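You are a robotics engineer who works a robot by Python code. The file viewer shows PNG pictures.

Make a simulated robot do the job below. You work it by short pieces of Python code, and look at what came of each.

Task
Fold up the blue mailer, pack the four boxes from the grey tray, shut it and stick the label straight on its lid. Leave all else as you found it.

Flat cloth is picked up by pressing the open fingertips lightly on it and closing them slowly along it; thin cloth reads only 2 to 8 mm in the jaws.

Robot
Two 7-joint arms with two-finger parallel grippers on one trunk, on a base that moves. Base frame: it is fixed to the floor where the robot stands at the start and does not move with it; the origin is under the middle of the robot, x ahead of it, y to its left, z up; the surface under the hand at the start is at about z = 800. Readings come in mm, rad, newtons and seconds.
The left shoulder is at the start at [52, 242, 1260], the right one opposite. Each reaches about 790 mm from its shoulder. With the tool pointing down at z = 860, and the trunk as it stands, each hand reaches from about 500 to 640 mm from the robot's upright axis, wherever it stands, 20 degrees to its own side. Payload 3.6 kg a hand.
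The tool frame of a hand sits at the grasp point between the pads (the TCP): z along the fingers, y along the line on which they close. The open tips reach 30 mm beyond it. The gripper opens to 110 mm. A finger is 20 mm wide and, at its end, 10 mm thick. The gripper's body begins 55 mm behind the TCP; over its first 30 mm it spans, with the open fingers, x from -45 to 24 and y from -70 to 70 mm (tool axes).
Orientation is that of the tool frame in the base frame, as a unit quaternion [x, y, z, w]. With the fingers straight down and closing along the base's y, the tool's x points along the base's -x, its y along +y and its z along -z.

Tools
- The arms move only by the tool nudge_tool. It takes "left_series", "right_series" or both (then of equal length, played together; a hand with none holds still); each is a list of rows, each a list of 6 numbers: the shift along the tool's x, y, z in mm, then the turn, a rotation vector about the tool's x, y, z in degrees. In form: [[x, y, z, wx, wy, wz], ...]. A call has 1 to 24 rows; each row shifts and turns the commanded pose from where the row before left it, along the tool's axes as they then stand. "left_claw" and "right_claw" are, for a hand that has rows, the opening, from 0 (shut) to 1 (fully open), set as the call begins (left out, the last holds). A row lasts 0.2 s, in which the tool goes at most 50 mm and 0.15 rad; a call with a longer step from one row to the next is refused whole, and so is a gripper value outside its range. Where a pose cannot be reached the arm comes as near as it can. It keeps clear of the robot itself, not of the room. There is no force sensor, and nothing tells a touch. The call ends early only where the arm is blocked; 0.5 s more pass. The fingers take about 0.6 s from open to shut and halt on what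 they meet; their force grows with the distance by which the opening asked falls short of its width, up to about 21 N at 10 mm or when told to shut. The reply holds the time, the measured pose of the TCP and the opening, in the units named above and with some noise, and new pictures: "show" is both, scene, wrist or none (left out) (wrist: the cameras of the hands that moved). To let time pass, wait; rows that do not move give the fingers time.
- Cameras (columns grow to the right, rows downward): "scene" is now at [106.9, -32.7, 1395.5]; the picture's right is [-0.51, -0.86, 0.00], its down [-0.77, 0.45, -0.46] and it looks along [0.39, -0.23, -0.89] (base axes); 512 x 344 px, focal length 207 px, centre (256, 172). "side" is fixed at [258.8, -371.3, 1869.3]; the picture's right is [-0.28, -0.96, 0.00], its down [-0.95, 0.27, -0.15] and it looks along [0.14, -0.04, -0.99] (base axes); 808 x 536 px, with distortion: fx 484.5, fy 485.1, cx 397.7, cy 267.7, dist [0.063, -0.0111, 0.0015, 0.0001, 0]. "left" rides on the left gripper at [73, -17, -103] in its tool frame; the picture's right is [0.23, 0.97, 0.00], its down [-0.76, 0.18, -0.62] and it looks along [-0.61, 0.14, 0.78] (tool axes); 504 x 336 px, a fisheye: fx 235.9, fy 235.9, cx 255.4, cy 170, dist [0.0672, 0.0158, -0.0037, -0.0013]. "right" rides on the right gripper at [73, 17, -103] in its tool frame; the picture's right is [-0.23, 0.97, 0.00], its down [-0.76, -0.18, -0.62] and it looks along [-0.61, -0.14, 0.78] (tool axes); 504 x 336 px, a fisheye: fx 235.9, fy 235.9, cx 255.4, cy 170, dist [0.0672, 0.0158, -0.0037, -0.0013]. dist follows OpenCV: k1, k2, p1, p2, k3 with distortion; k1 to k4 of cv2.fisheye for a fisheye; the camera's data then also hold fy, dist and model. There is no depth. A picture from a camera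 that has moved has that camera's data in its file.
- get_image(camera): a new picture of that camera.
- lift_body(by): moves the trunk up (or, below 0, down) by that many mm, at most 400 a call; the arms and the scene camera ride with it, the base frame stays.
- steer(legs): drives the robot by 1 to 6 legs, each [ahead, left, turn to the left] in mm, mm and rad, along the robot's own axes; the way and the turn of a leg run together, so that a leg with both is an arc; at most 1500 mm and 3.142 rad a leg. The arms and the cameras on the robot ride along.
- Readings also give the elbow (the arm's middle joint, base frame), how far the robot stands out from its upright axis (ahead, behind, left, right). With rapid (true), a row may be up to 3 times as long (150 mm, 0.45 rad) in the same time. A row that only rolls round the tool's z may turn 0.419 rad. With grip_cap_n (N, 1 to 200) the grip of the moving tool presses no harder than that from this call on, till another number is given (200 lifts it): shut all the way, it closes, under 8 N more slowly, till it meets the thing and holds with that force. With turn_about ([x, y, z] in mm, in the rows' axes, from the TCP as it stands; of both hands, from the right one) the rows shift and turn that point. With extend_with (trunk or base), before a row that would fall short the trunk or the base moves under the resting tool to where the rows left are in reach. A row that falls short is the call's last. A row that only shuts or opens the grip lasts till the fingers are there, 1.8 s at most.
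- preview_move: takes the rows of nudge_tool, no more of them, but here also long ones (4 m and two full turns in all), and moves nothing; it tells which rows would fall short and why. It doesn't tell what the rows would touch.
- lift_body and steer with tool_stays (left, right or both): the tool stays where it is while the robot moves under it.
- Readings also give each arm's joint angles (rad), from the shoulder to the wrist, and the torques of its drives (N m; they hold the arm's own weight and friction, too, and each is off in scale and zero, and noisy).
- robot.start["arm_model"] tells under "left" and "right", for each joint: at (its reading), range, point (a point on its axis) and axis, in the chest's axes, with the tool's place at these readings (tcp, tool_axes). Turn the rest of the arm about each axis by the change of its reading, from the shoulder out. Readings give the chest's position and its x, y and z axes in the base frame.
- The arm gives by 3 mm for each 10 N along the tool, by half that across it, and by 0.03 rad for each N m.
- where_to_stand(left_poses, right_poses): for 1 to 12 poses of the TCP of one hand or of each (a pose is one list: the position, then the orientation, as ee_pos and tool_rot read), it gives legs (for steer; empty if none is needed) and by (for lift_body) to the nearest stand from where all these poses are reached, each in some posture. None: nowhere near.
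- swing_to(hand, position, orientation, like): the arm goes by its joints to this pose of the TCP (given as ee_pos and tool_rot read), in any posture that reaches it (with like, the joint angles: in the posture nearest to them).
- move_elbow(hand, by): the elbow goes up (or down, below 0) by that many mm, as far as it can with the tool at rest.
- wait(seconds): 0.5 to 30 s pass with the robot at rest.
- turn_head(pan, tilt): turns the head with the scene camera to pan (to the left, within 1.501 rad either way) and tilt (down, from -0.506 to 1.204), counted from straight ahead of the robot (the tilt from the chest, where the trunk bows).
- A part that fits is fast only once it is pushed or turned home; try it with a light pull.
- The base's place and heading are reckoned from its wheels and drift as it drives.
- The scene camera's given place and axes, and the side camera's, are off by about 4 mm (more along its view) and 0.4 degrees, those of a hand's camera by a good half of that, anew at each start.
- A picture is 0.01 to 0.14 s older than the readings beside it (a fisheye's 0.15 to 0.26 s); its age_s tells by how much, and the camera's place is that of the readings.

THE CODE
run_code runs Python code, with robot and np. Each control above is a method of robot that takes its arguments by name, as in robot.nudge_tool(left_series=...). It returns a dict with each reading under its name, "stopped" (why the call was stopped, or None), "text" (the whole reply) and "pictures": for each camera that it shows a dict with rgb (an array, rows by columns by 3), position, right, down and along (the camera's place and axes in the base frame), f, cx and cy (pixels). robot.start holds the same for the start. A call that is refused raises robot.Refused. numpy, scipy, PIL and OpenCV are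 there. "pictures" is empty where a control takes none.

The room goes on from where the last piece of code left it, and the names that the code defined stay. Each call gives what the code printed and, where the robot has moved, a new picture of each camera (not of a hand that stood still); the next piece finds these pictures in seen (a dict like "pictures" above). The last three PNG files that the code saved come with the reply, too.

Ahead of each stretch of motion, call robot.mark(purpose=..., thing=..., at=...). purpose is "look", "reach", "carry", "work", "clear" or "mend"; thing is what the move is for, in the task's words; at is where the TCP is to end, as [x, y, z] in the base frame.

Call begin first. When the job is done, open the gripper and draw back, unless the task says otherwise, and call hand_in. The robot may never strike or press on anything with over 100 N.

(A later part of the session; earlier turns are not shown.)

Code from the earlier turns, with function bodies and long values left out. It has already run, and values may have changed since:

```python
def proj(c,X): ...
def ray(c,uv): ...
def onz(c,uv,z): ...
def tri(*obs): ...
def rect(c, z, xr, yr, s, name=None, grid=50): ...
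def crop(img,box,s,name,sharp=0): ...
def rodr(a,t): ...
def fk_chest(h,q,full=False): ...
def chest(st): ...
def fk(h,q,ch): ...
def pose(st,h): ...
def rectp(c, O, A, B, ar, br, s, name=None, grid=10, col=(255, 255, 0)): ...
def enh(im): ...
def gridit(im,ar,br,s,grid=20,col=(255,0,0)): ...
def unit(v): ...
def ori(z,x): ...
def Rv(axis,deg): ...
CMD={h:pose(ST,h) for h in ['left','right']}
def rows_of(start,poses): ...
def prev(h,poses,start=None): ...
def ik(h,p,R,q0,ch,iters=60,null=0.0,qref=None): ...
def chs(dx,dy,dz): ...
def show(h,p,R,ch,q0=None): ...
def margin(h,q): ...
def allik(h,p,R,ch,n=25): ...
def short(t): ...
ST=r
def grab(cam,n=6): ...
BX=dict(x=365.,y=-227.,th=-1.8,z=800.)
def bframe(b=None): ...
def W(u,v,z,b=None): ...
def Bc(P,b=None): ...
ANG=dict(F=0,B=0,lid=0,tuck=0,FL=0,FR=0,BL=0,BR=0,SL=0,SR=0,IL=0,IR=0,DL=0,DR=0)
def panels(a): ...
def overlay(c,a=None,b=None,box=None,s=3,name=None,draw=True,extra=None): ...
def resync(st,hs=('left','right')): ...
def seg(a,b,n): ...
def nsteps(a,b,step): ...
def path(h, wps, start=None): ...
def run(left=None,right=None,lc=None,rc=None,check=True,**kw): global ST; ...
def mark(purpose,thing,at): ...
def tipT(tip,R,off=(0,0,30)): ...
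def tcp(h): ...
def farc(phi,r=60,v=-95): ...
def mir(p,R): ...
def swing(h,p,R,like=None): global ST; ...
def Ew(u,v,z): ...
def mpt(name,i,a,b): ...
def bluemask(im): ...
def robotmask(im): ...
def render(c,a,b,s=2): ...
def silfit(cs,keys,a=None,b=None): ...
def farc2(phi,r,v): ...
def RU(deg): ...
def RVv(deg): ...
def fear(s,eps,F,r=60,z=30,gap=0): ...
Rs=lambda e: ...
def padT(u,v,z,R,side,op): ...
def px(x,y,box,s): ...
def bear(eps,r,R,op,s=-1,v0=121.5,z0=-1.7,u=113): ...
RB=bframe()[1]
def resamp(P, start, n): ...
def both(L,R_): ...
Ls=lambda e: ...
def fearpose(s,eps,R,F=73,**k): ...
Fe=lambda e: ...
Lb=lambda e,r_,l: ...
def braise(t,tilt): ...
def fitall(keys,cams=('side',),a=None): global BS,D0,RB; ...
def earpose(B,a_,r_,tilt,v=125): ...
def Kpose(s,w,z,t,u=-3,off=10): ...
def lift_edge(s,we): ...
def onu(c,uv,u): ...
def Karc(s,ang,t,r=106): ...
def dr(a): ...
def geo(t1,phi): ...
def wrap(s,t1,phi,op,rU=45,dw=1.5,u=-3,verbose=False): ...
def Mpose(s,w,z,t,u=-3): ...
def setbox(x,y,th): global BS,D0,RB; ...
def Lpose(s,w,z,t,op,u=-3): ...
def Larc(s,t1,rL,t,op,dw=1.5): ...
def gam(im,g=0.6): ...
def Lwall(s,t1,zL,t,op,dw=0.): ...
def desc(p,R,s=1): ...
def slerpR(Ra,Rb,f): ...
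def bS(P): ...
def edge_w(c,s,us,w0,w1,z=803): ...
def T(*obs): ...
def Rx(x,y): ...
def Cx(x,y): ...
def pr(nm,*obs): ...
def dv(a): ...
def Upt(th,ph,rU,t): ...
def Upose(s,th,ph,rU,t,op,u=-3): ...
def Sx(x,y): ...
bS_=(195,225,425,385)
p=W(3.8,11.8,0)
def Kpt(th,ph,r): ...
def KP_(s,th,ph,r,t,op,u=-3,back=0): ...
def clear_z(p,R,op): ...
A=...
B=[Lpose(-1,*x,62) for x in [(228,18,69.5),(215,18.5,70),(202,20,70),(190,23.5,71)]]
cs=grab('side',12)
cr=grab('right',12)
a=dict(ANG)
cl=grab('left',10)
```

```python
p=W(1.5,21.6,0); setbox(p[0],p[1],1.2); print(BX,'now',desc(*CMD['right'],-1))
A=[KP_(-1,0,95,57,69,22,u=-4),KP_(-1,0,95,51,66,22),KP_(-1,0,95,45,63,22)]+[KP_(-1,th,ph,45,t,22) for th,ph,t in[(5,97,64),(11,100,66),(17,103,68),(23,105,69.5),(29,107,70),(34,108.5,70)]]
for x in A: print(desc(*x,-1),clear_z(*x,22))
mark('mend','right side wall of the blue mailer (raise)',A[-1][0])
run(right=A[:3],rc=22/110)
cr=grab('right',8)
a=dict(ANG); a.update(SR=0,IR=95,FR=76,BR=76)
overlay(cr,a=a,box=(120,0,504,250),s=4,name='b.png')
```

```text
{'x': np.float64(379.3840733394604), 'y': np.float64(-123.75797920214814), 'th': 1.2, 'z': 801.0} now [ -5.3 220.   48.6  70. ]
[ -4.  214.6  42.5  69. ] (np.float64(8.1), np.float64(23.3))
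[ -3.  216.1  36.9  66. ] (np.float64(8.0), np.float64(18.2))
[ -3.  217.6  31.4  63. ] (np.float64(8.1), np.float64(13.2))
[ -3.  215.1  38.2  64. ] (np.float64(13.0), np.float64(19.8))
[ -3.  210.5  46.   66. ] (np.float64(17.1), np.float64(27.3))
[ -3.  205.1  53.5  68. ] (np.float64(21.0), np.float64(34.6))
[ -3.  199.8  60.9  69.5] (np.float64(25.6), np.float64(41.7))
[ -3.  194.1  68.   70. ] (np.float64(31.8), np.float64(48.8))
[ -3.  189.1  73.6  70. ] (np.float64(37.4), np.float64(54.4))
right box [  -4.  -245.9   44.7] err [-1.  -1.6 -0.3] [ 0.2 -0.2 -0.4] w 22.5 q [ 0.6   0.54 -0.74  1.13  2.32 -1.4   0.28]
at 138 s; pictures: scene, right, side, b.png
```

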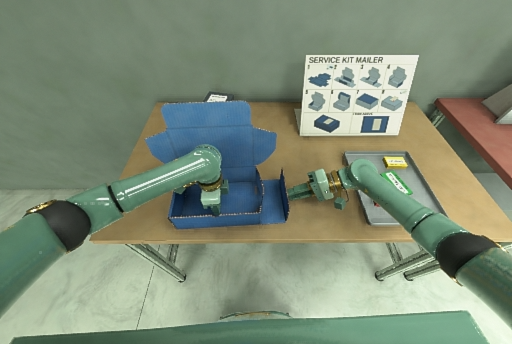

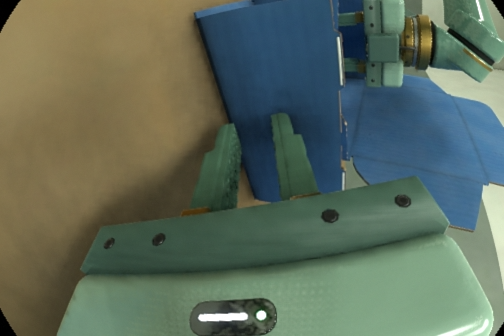

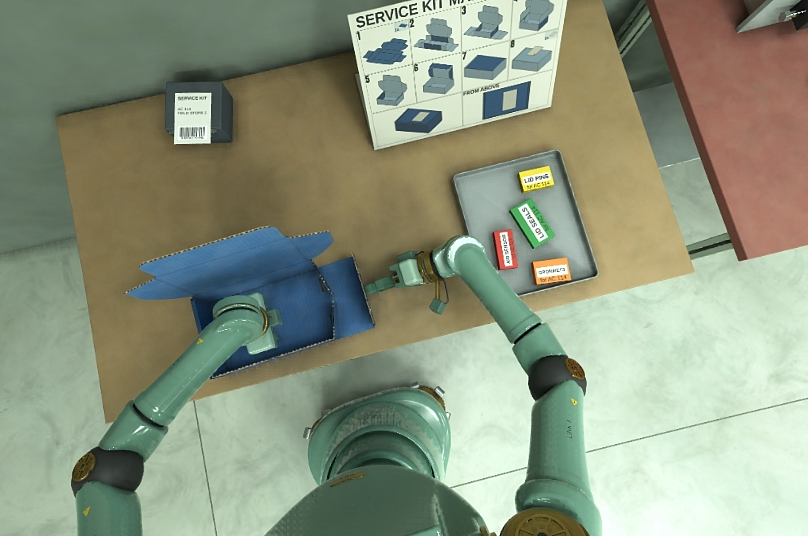

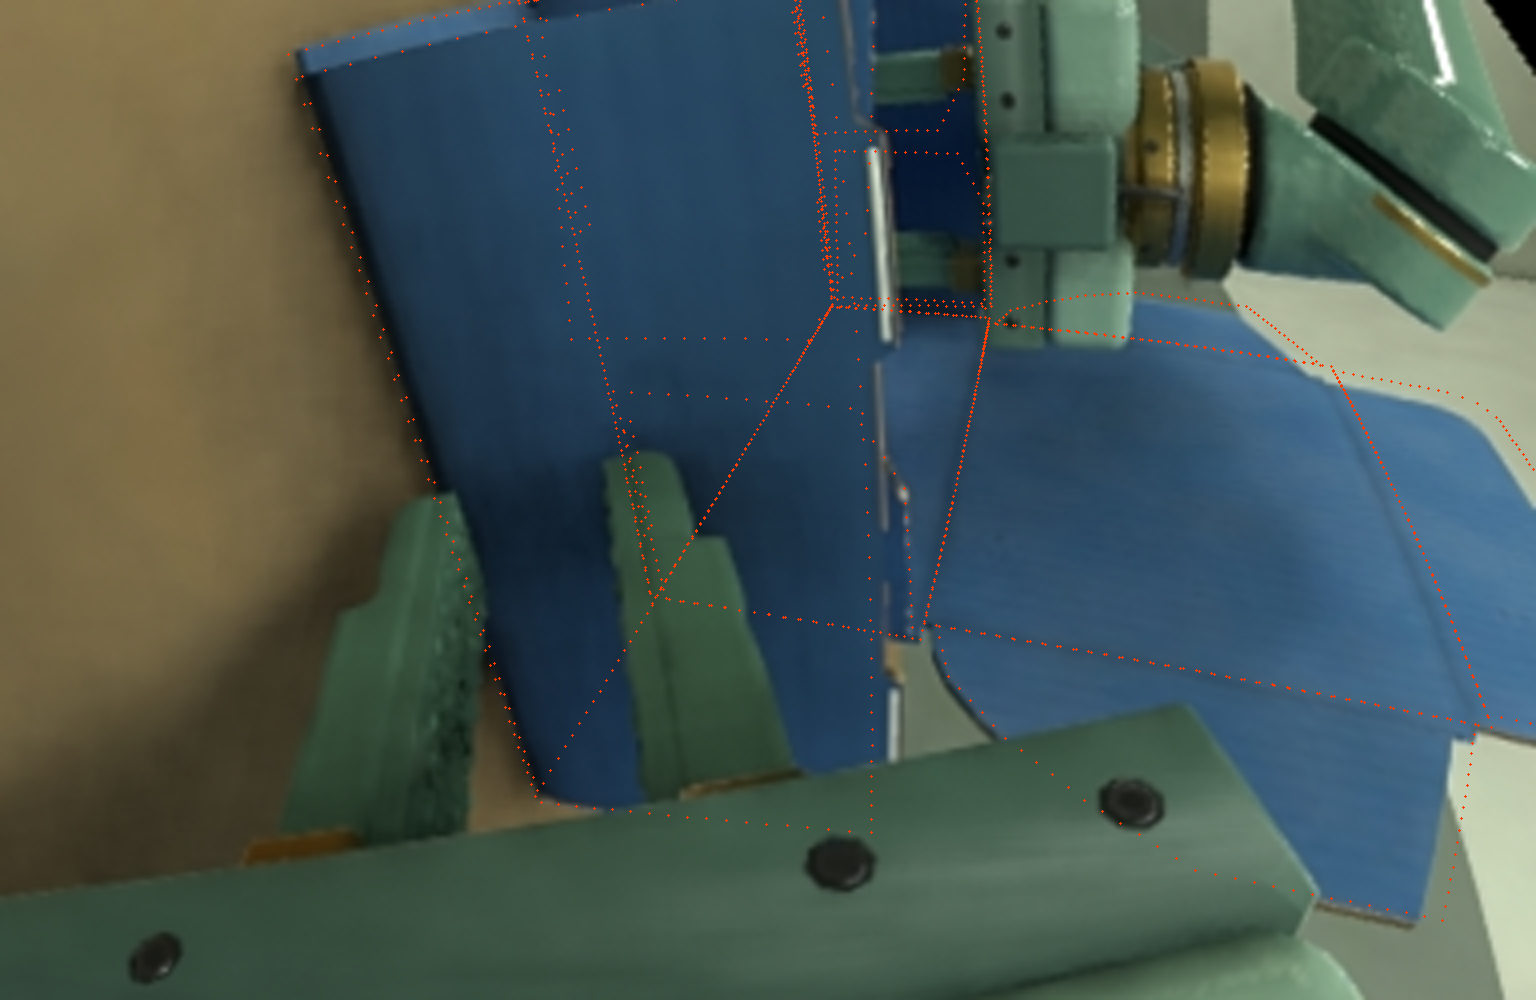

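```python
run(right=A[3:])
cs=grab('side',12); cr=grab('right',10)
a=dict(ANG); a.update(SR=32,IR=76,FR=80,BR=78)
overlay(cr,a=a,box=(120,0,504,250),s=4,name='b.png')
overlay(cs,a=a,box=(180,235,410,395),s=6,name='c.png')
```

```text
right box [  -3.2 -218.5   83. ] err [-0.1 -1.3 -0.9] [-0.1  0.  -0.1] w 22.2 q [ 0.58  0.53 -0.71  1.23  2.38 -1.38  0.33]
at 139 s; pictures: scene, right, side, b.png, c.png
```

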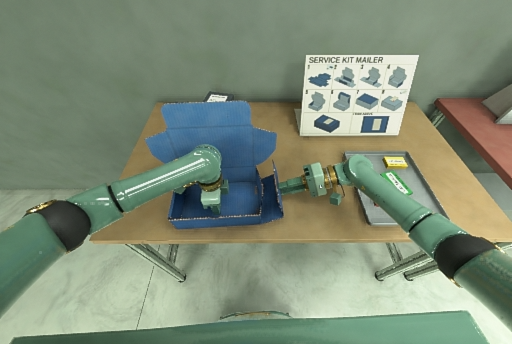

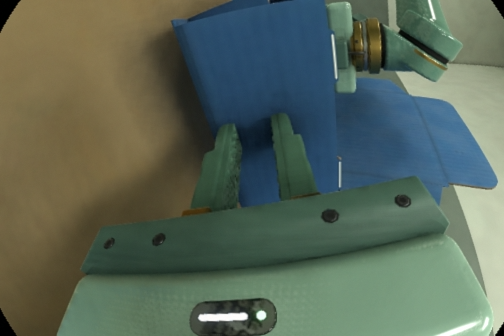

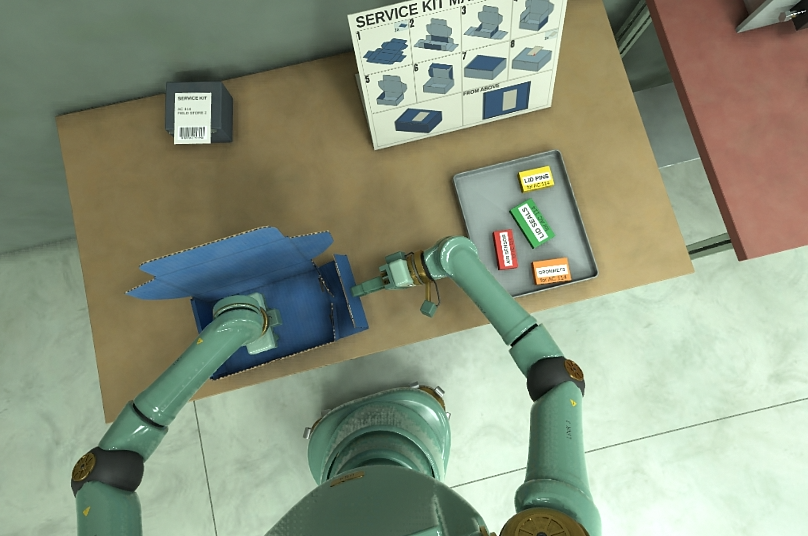

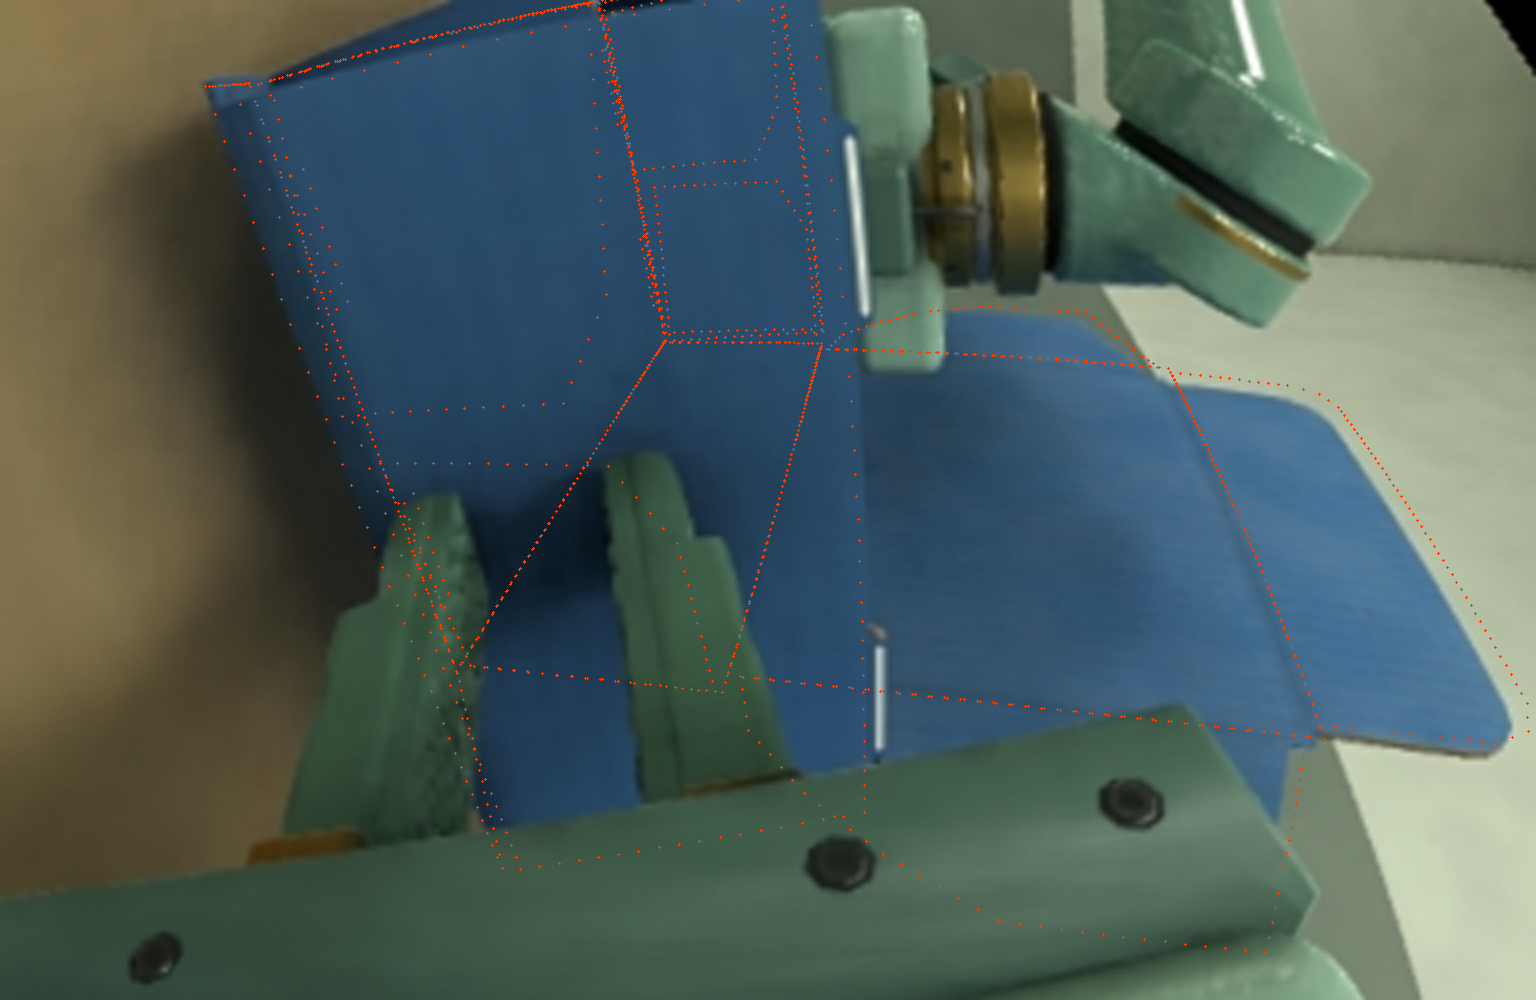

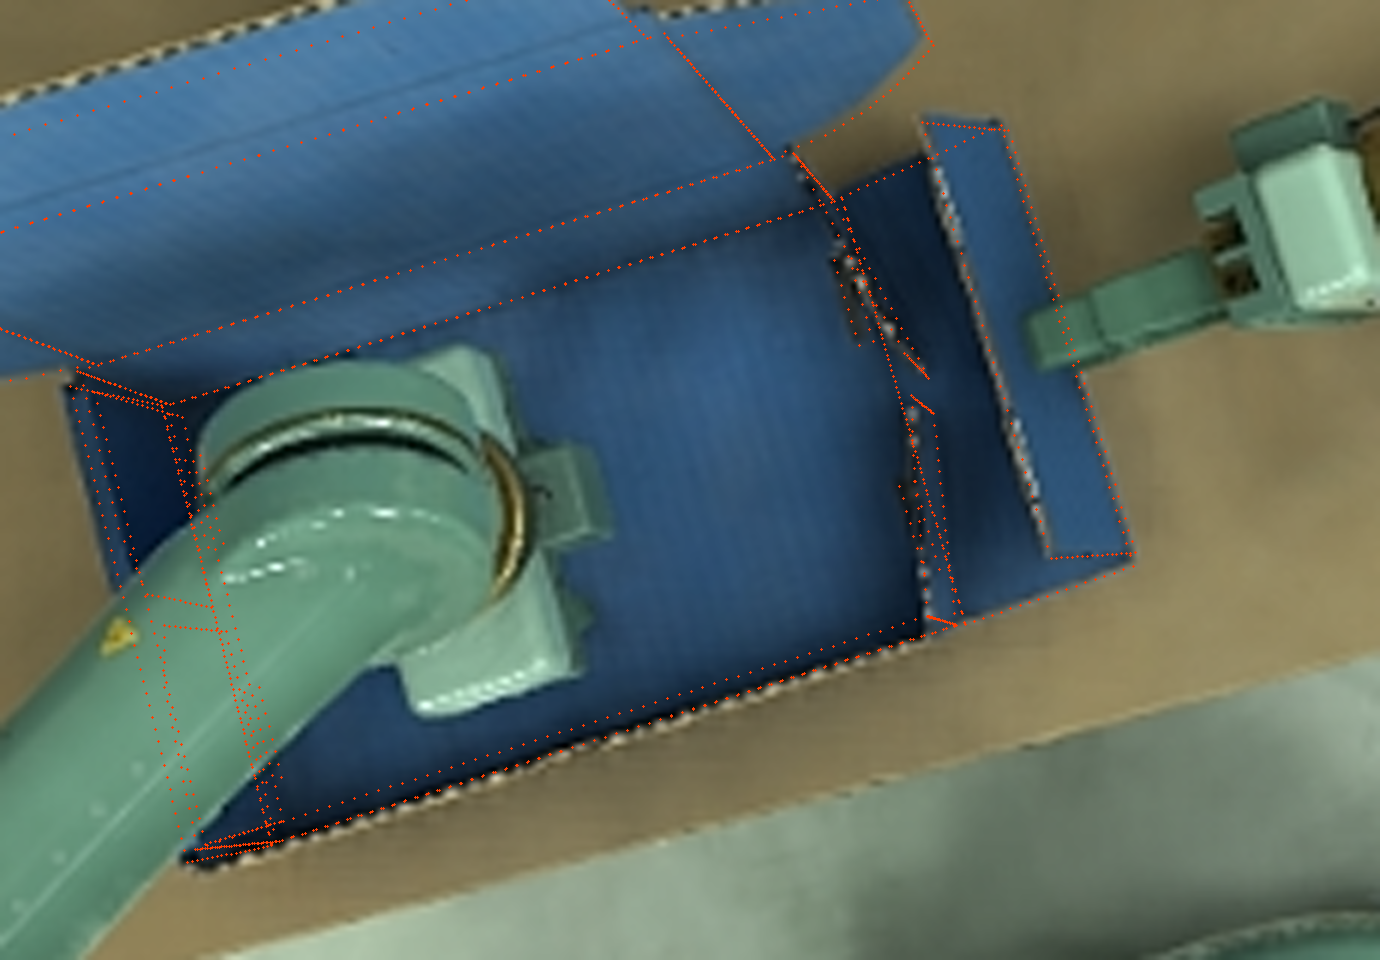

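```python
A=[KP_(-1,37,110,45,66,22),KP_(-1,40,111,45,62,22)]
B=[KP_(-1,47,114,50,63,60),KP_(-1,48,117,50,66,60)]
for x in A+B: print(desc(*x,-1))
mark('work','right side wall of the blue mailer (raise)',B[-1][0])
run(right=A)
run(right=B,rc=60/110)
cs=grab('side',12); cr=grab('right',10)
a=dict(ANG); a.update(SR=48,IR=69,FR=84,BR=83,F=87)
overlay(cr,a=a,box=(120,0,504,250),s=4,name='b.png')
overlay(cs,a=a,box=(180,235,410,395),s=6,name='c.png')
```

```text
[ -3.  186.7  77.2  66. ]
[ -3.  184.5  80.8  62. ]
[ -3.  181.4  74.5  63. ]
[ -3.  175.8  73.5  66. ]
right box [  -4.2 -211.7   95.2] err [-1.2 -0.8  0.3] [ 0.1 -0.2 -0.1] w 22.3 q [ 0.63  0.58 -0.78  1.37  2.22 -1.3   0.48]
right box [  -4.1 -204.5   85.5] err [-1.  -1.3 -0.2] [ 0.1 -0.  -0.1] w 60.2 q [ 0.6   0.54 -0.75  1.3   2.28 -1.32  0.4 ]
at 141 s; pictures: scene, right, side, b.png, c.png
```

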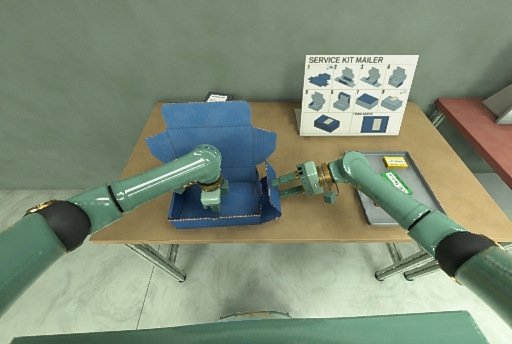

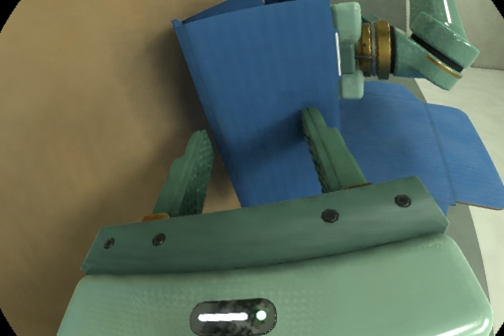

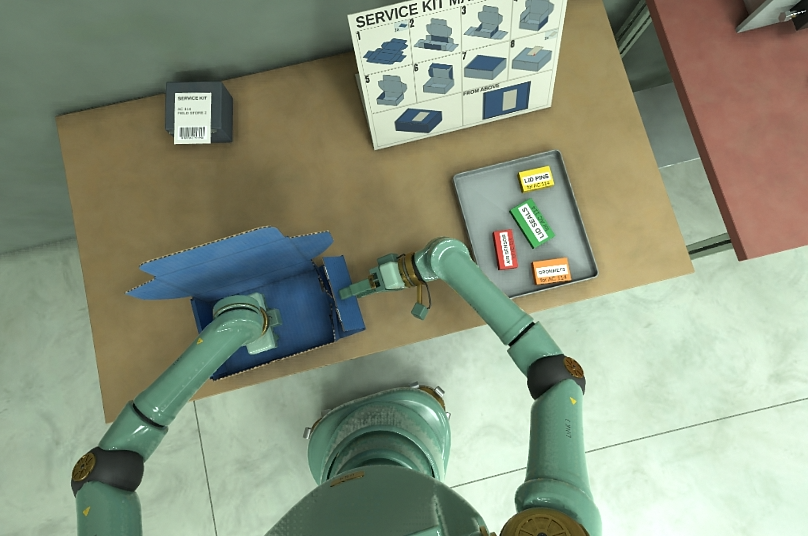

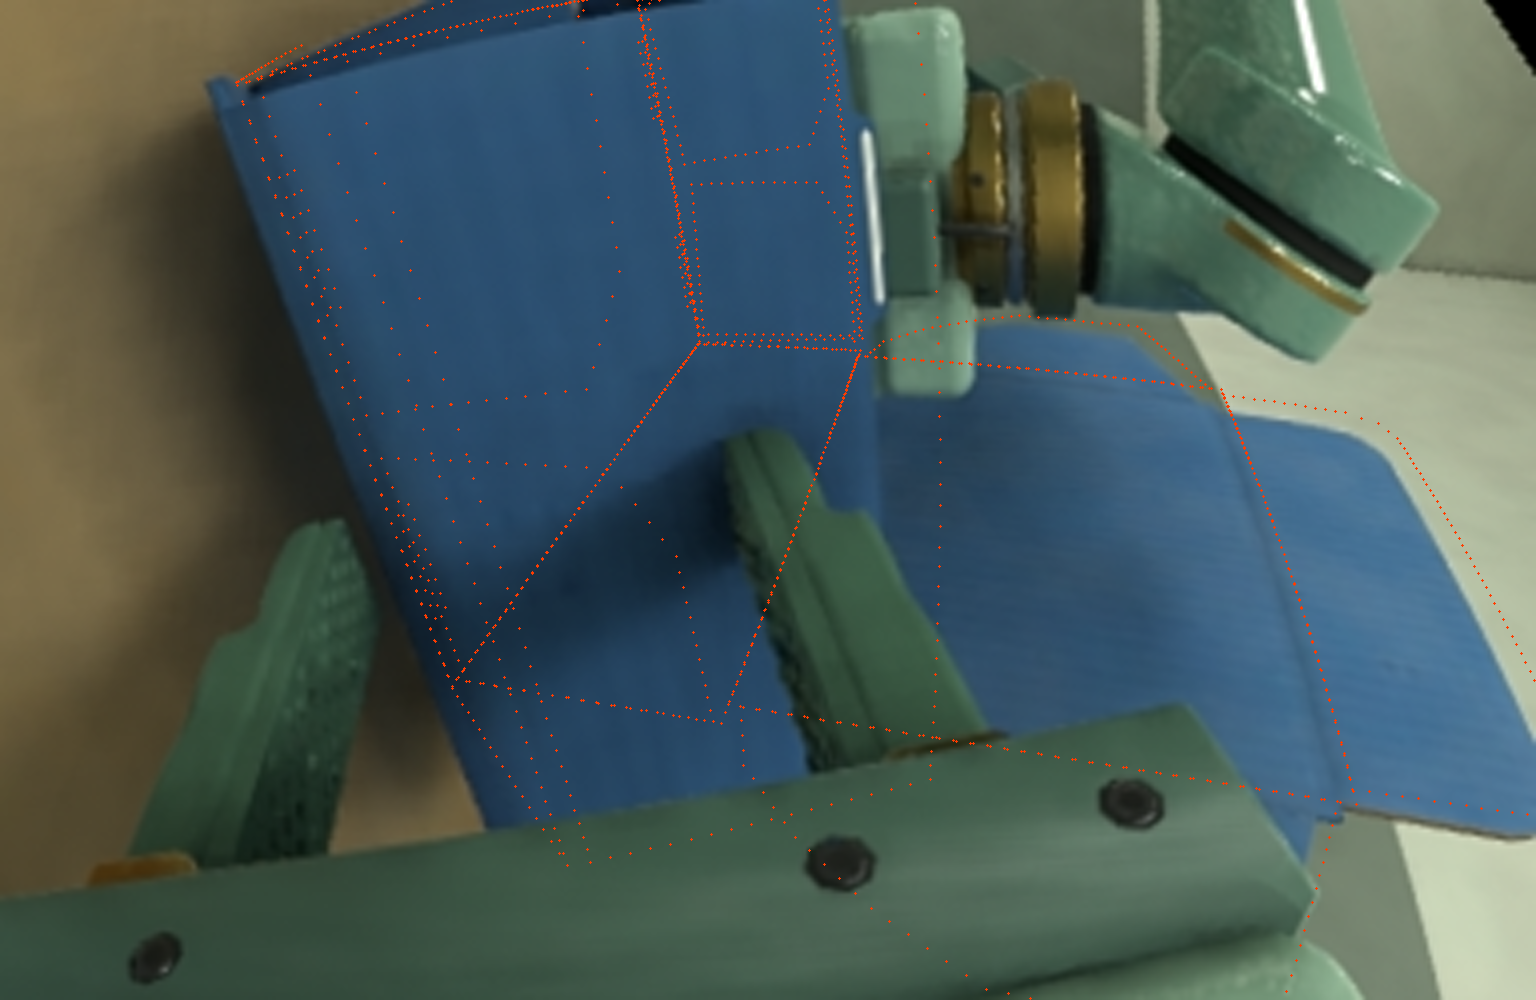

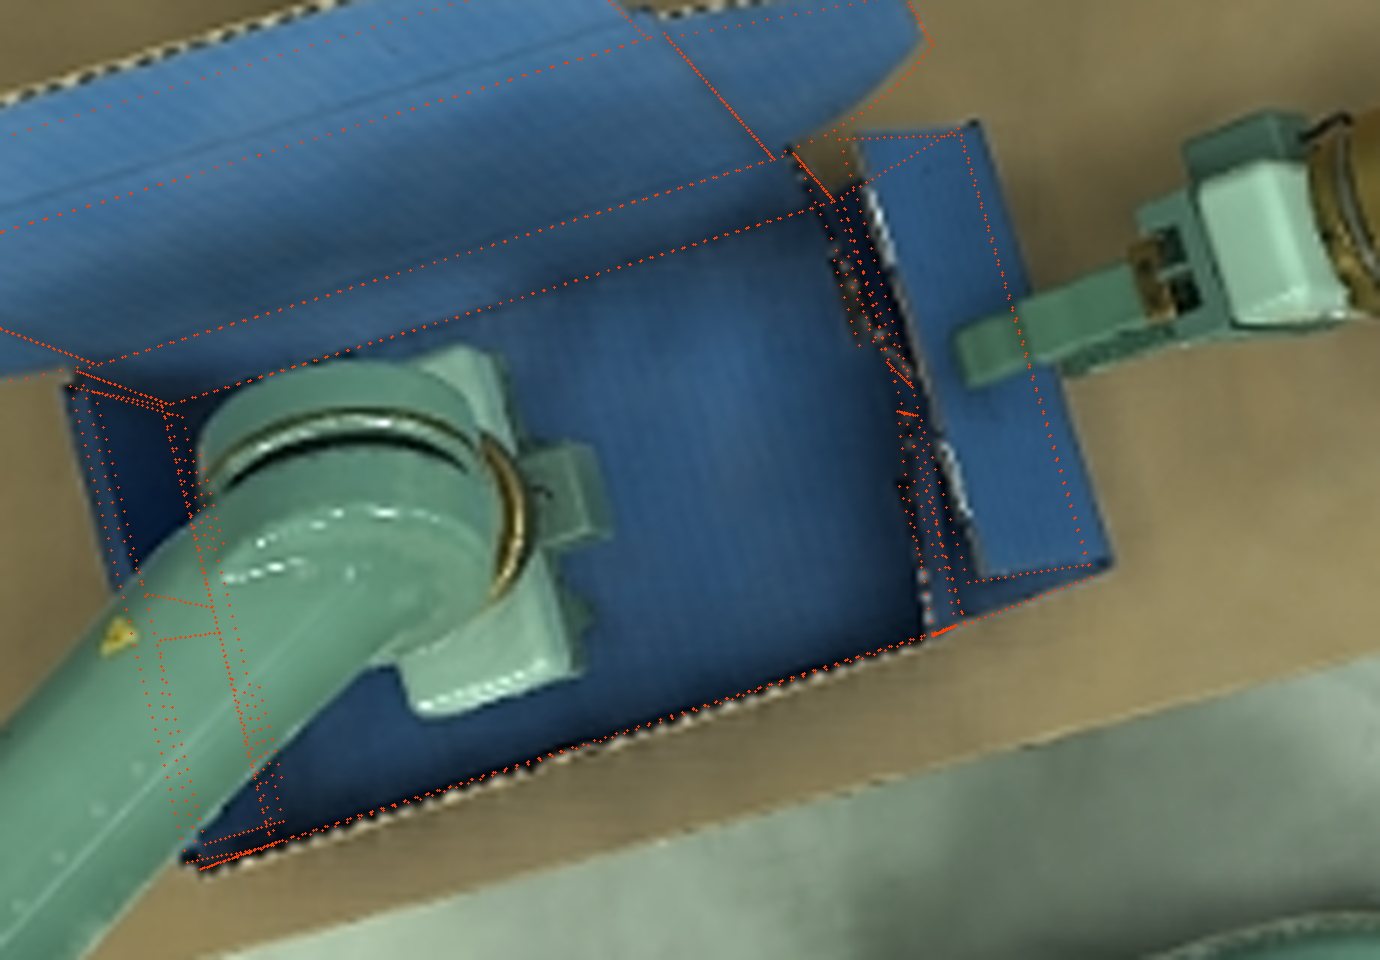

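```python
Wp=[Lpose(-1,183,41.5,66,60),Lpose(-1,177.5,39.5,66,60)]
for th,ph in [(45,137),(52,144),(59,151),(66,158),(73,165),(79,170),(84,175),(88,179),(89,184)]:
    Wp.append(wrap(-1,th,ph,60,rU=51,verbose=True))
for x in Wp: print(desc(*x,-1),clear_z(*x,60))
pL,RL=CMD['left']; piv=pL+RL@np.array([10,0,30.])
L=[]
for k in range(len(Wp)):
    Q=Rv(RB[:,0],-8*min(1,(k+1)/7)); L.append((piv+Q@(pL-piv),Q@RL))
print(Bc(L[-1][0]),np.round(L[-1][1][:,2],2))
print(prev('right',Wp),prev('left',L))
```

```text
45 137 U [146.6  97.9] rL 64.7 tilt 62.1
52 144 U [134.6  99.4] rL 64.7 tilt 55.1
59 151 U [122.4  99.5] rL 64.7 tilt 48.1
66 158 U [110.3  98.1] rL 64.7 tilt 41.1
73 165 U [98.5 95.2] rL 64.7 tilt 34.1
79 170 U [88.9 92.5] rL 65.5 tilt 28.2
84 175 U [81.  88.7] rL 65.5 tilt 23.2
88 179 U [74.9 85.2] rL 65.5 tilt 19.2
89 184 U [73.3 80.5] rL 62.0 tilt 18.0
[ -3.  170.8  68.9  66. ] (np.float64(40.0), np.float64(32.9))
[ -3.  165.3  66.9  66. ] (np.float64(38.0), np.float64(30.9))
[ -3.  162.2  71.4  62.1] (np.float64(49.8), np.float64(36.5))
[ -3.  153.2  74.8  55.1] (np.float64(66.6), np.float64(42.5))
[ -3.  143.9  77.2  48.1] (np.float64(82.3), np.float64(47.9))
[ -3.  134.4  78.3  41.1] (np.float64(96.9), np.float64(52.5))
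[ -3.  124.8  78.4  34.1] (np.float64(110.0), np.float64(56.4))
[ -3.  116.9  78.3  28.2] (np.float64(120.6), np.float64(59.9))
[ -3.  110.1  76.9  23.2] (np.float64(127.9), np.float64(61.6))
[ -3.  104.8  75.3  19.2] (np.float64(133.0), np.float64(62.7))
[ -3.  103.3  71.3  18. ] (np.float64(131.0), np.float64(59.4))
[-7.17837605 10.91768164 25.59973916] [ 0.   -0.14 -0.99]
every row is in reach every row is in reach
at 141 s; pictures: scene, side
```

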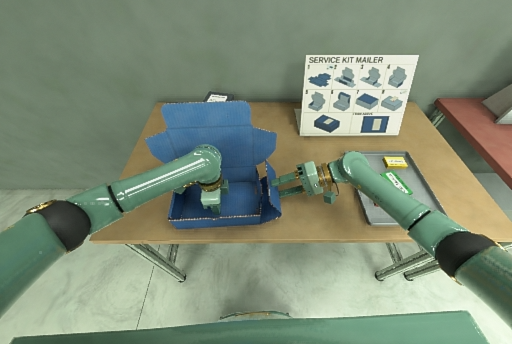

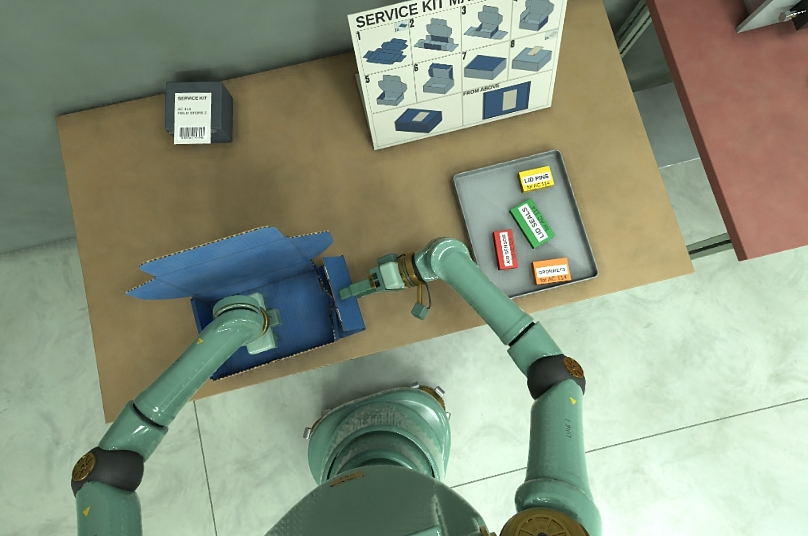

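```python
mark('work','right side wall of the blue mailer (fold up and over)',Wp[-1][0])
run(left=L[:7],right=Wp[:7])
cs=grab('side',12); cr=grab('right',10); cc=grab('scene',10)
a=dict(ANG); a.update(SR=73,IR=92,FR=88,BR=88,F=87)
overlay(cr,a=a,box=(100,0,484,250),s=4,name='b.png')
overlay(cs,a=a,box=(180,235,410,395),s=6,name='c.png')
crop(gam(cc['rgb'],0.7),(160,150,330,240),8,'a.png')
```

```text
left box [-7.1 11.3 33.4] err [0.  0.4 7.8] [ 0.5 -0.1 -0.1] w 47.1 q [ 0.9   0.44 -1.22  1.47  1.48 -1.65 -0.14]
right box [  -4.  -141.5  102.6] err [-1.1  0.1 -0.6] [-0.  -0.1 -0.1] w 60.6 q [ 0.93  0.5  -1.16  1.56  1.71 -1.31  1.18]
at 143 s; pictures: scene, right, left, side, b.png, c.png, a.png
```

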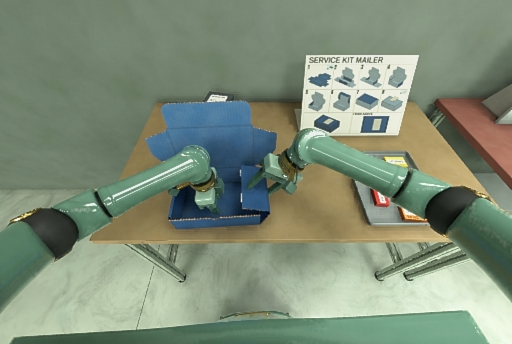

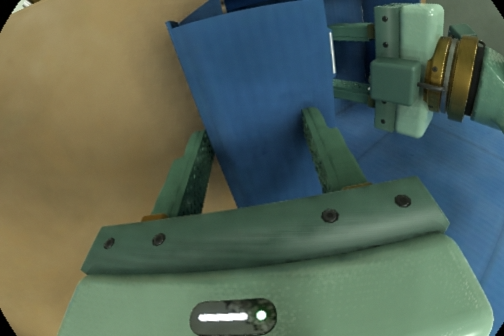

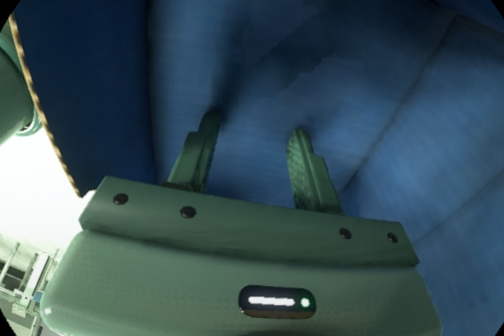

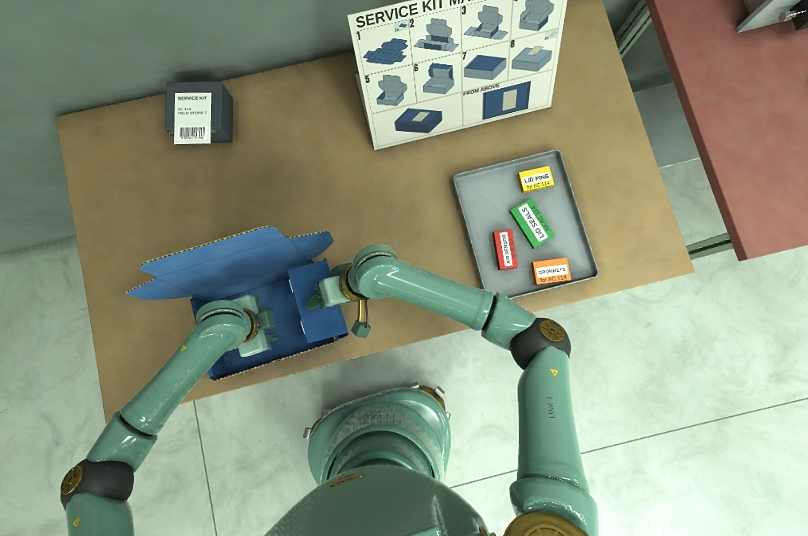

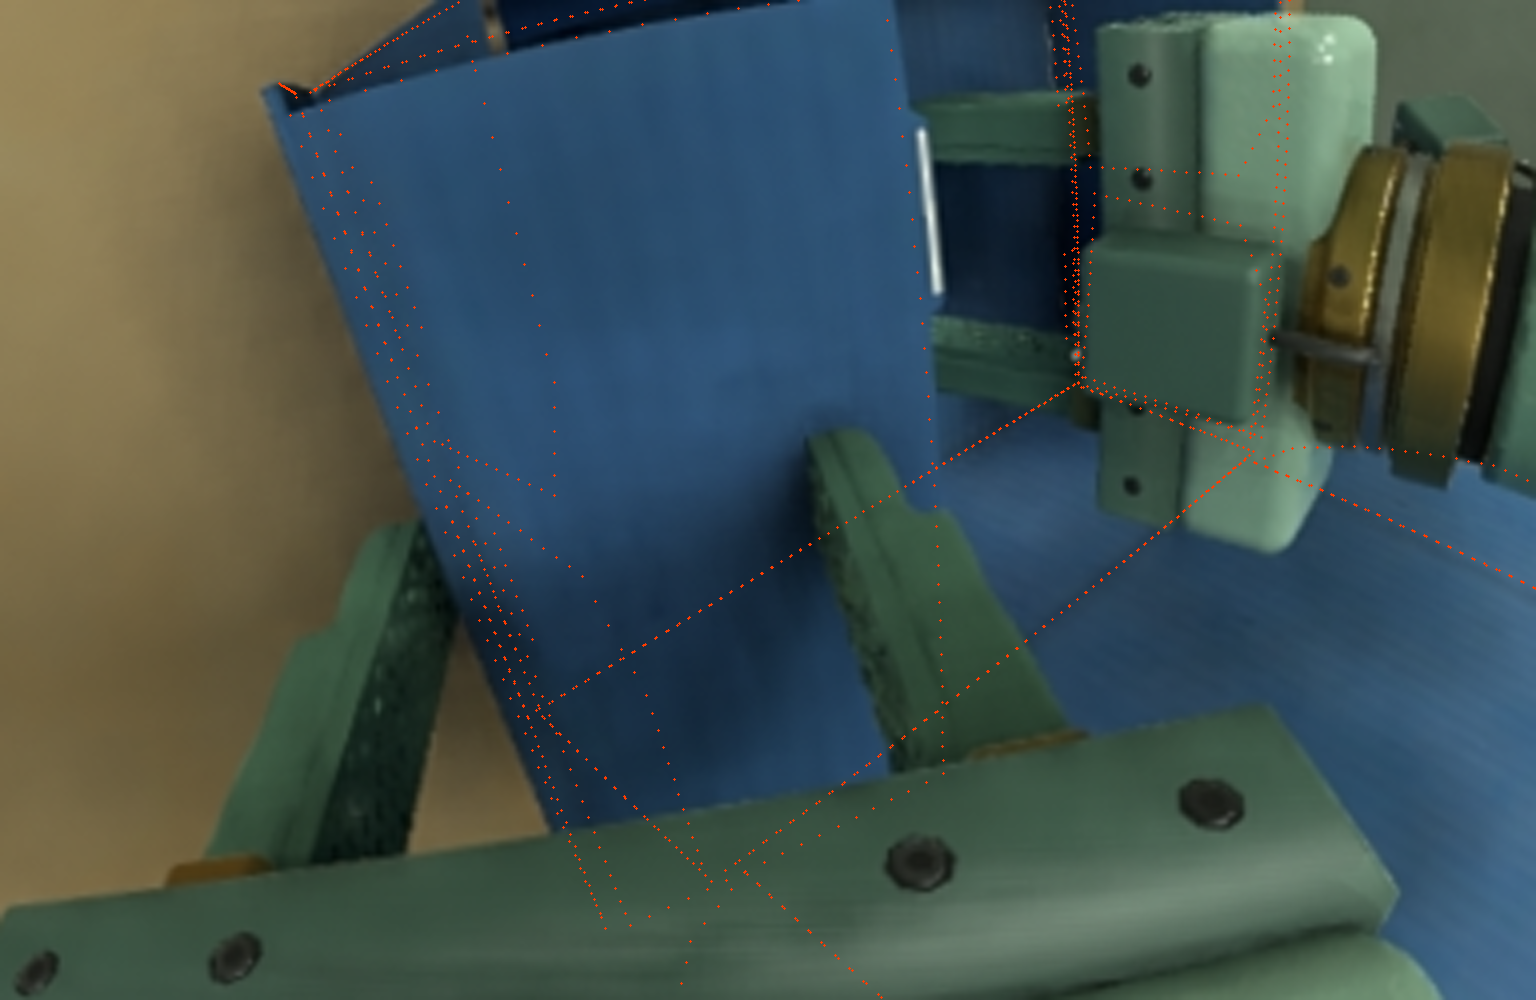

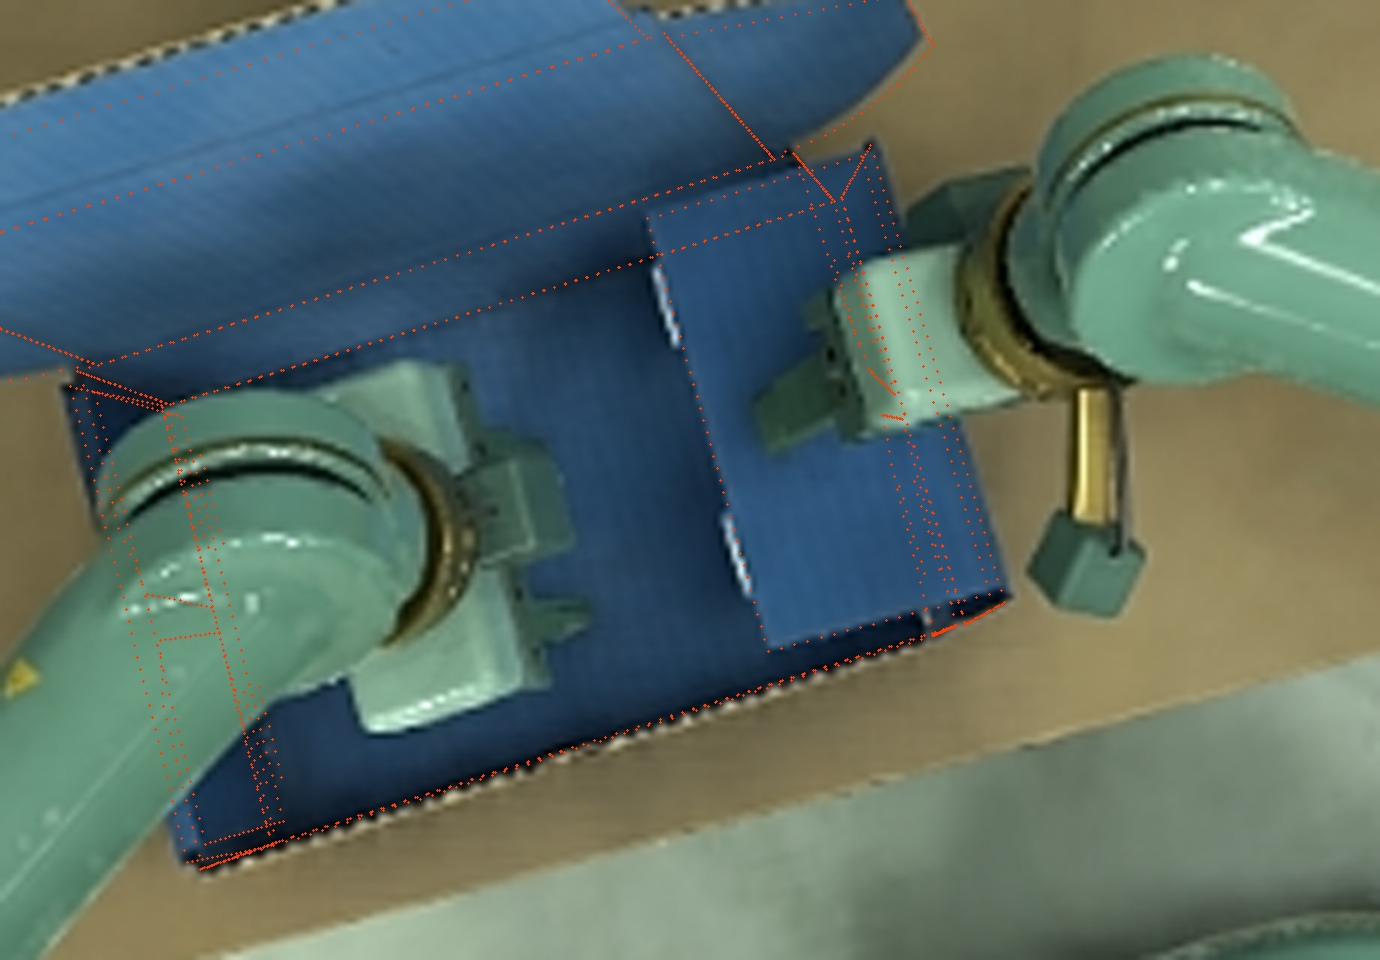

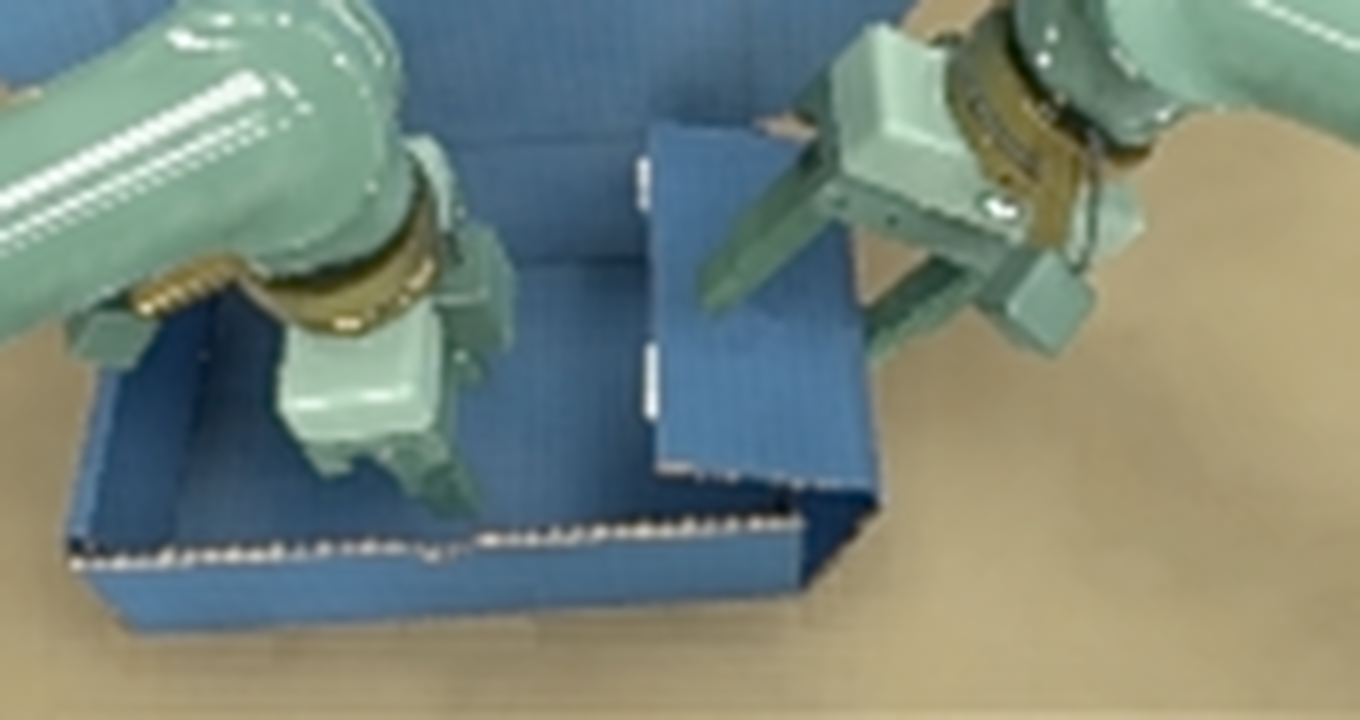

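```python
W2=Wp[7:]+[Lpose(-1,132,60,12,60),Lpose(-1,132,57,6,60),Lpose(-1,132.5,53,0,60)]
mark('work','right inner wall of the blue mailer (roll down)',W2[-1][0])
run(right=W2)
cs=grab('side',12); cr=grab('right',10); cc=grab('scene',10)
a=dict(ANG); a.update(SR=88,IR=121,FR=90,BR=90,F=87); ANG.update(a)
overlay(cr,a=a,box=(100,0,484,250),s=4,name='b.png')
overlay(cs,a=a,box=(180,235,410,395),s=6,name='c.png')
crop(gam(cc['rgb'],0.7),(160,150,330,240),8,'a.png')
```

```text
right box [  -1.7 -102.9   84.7] err [ 1.3 -0.4  1.7] [-0.   0.2  0.1] w 60.2 q [ 1.18  0.14 -1.48  1.31  1.66 -1.77  1.69]
at 145 s; pictures: scene, right, side, b.png, c.png, a.png
```

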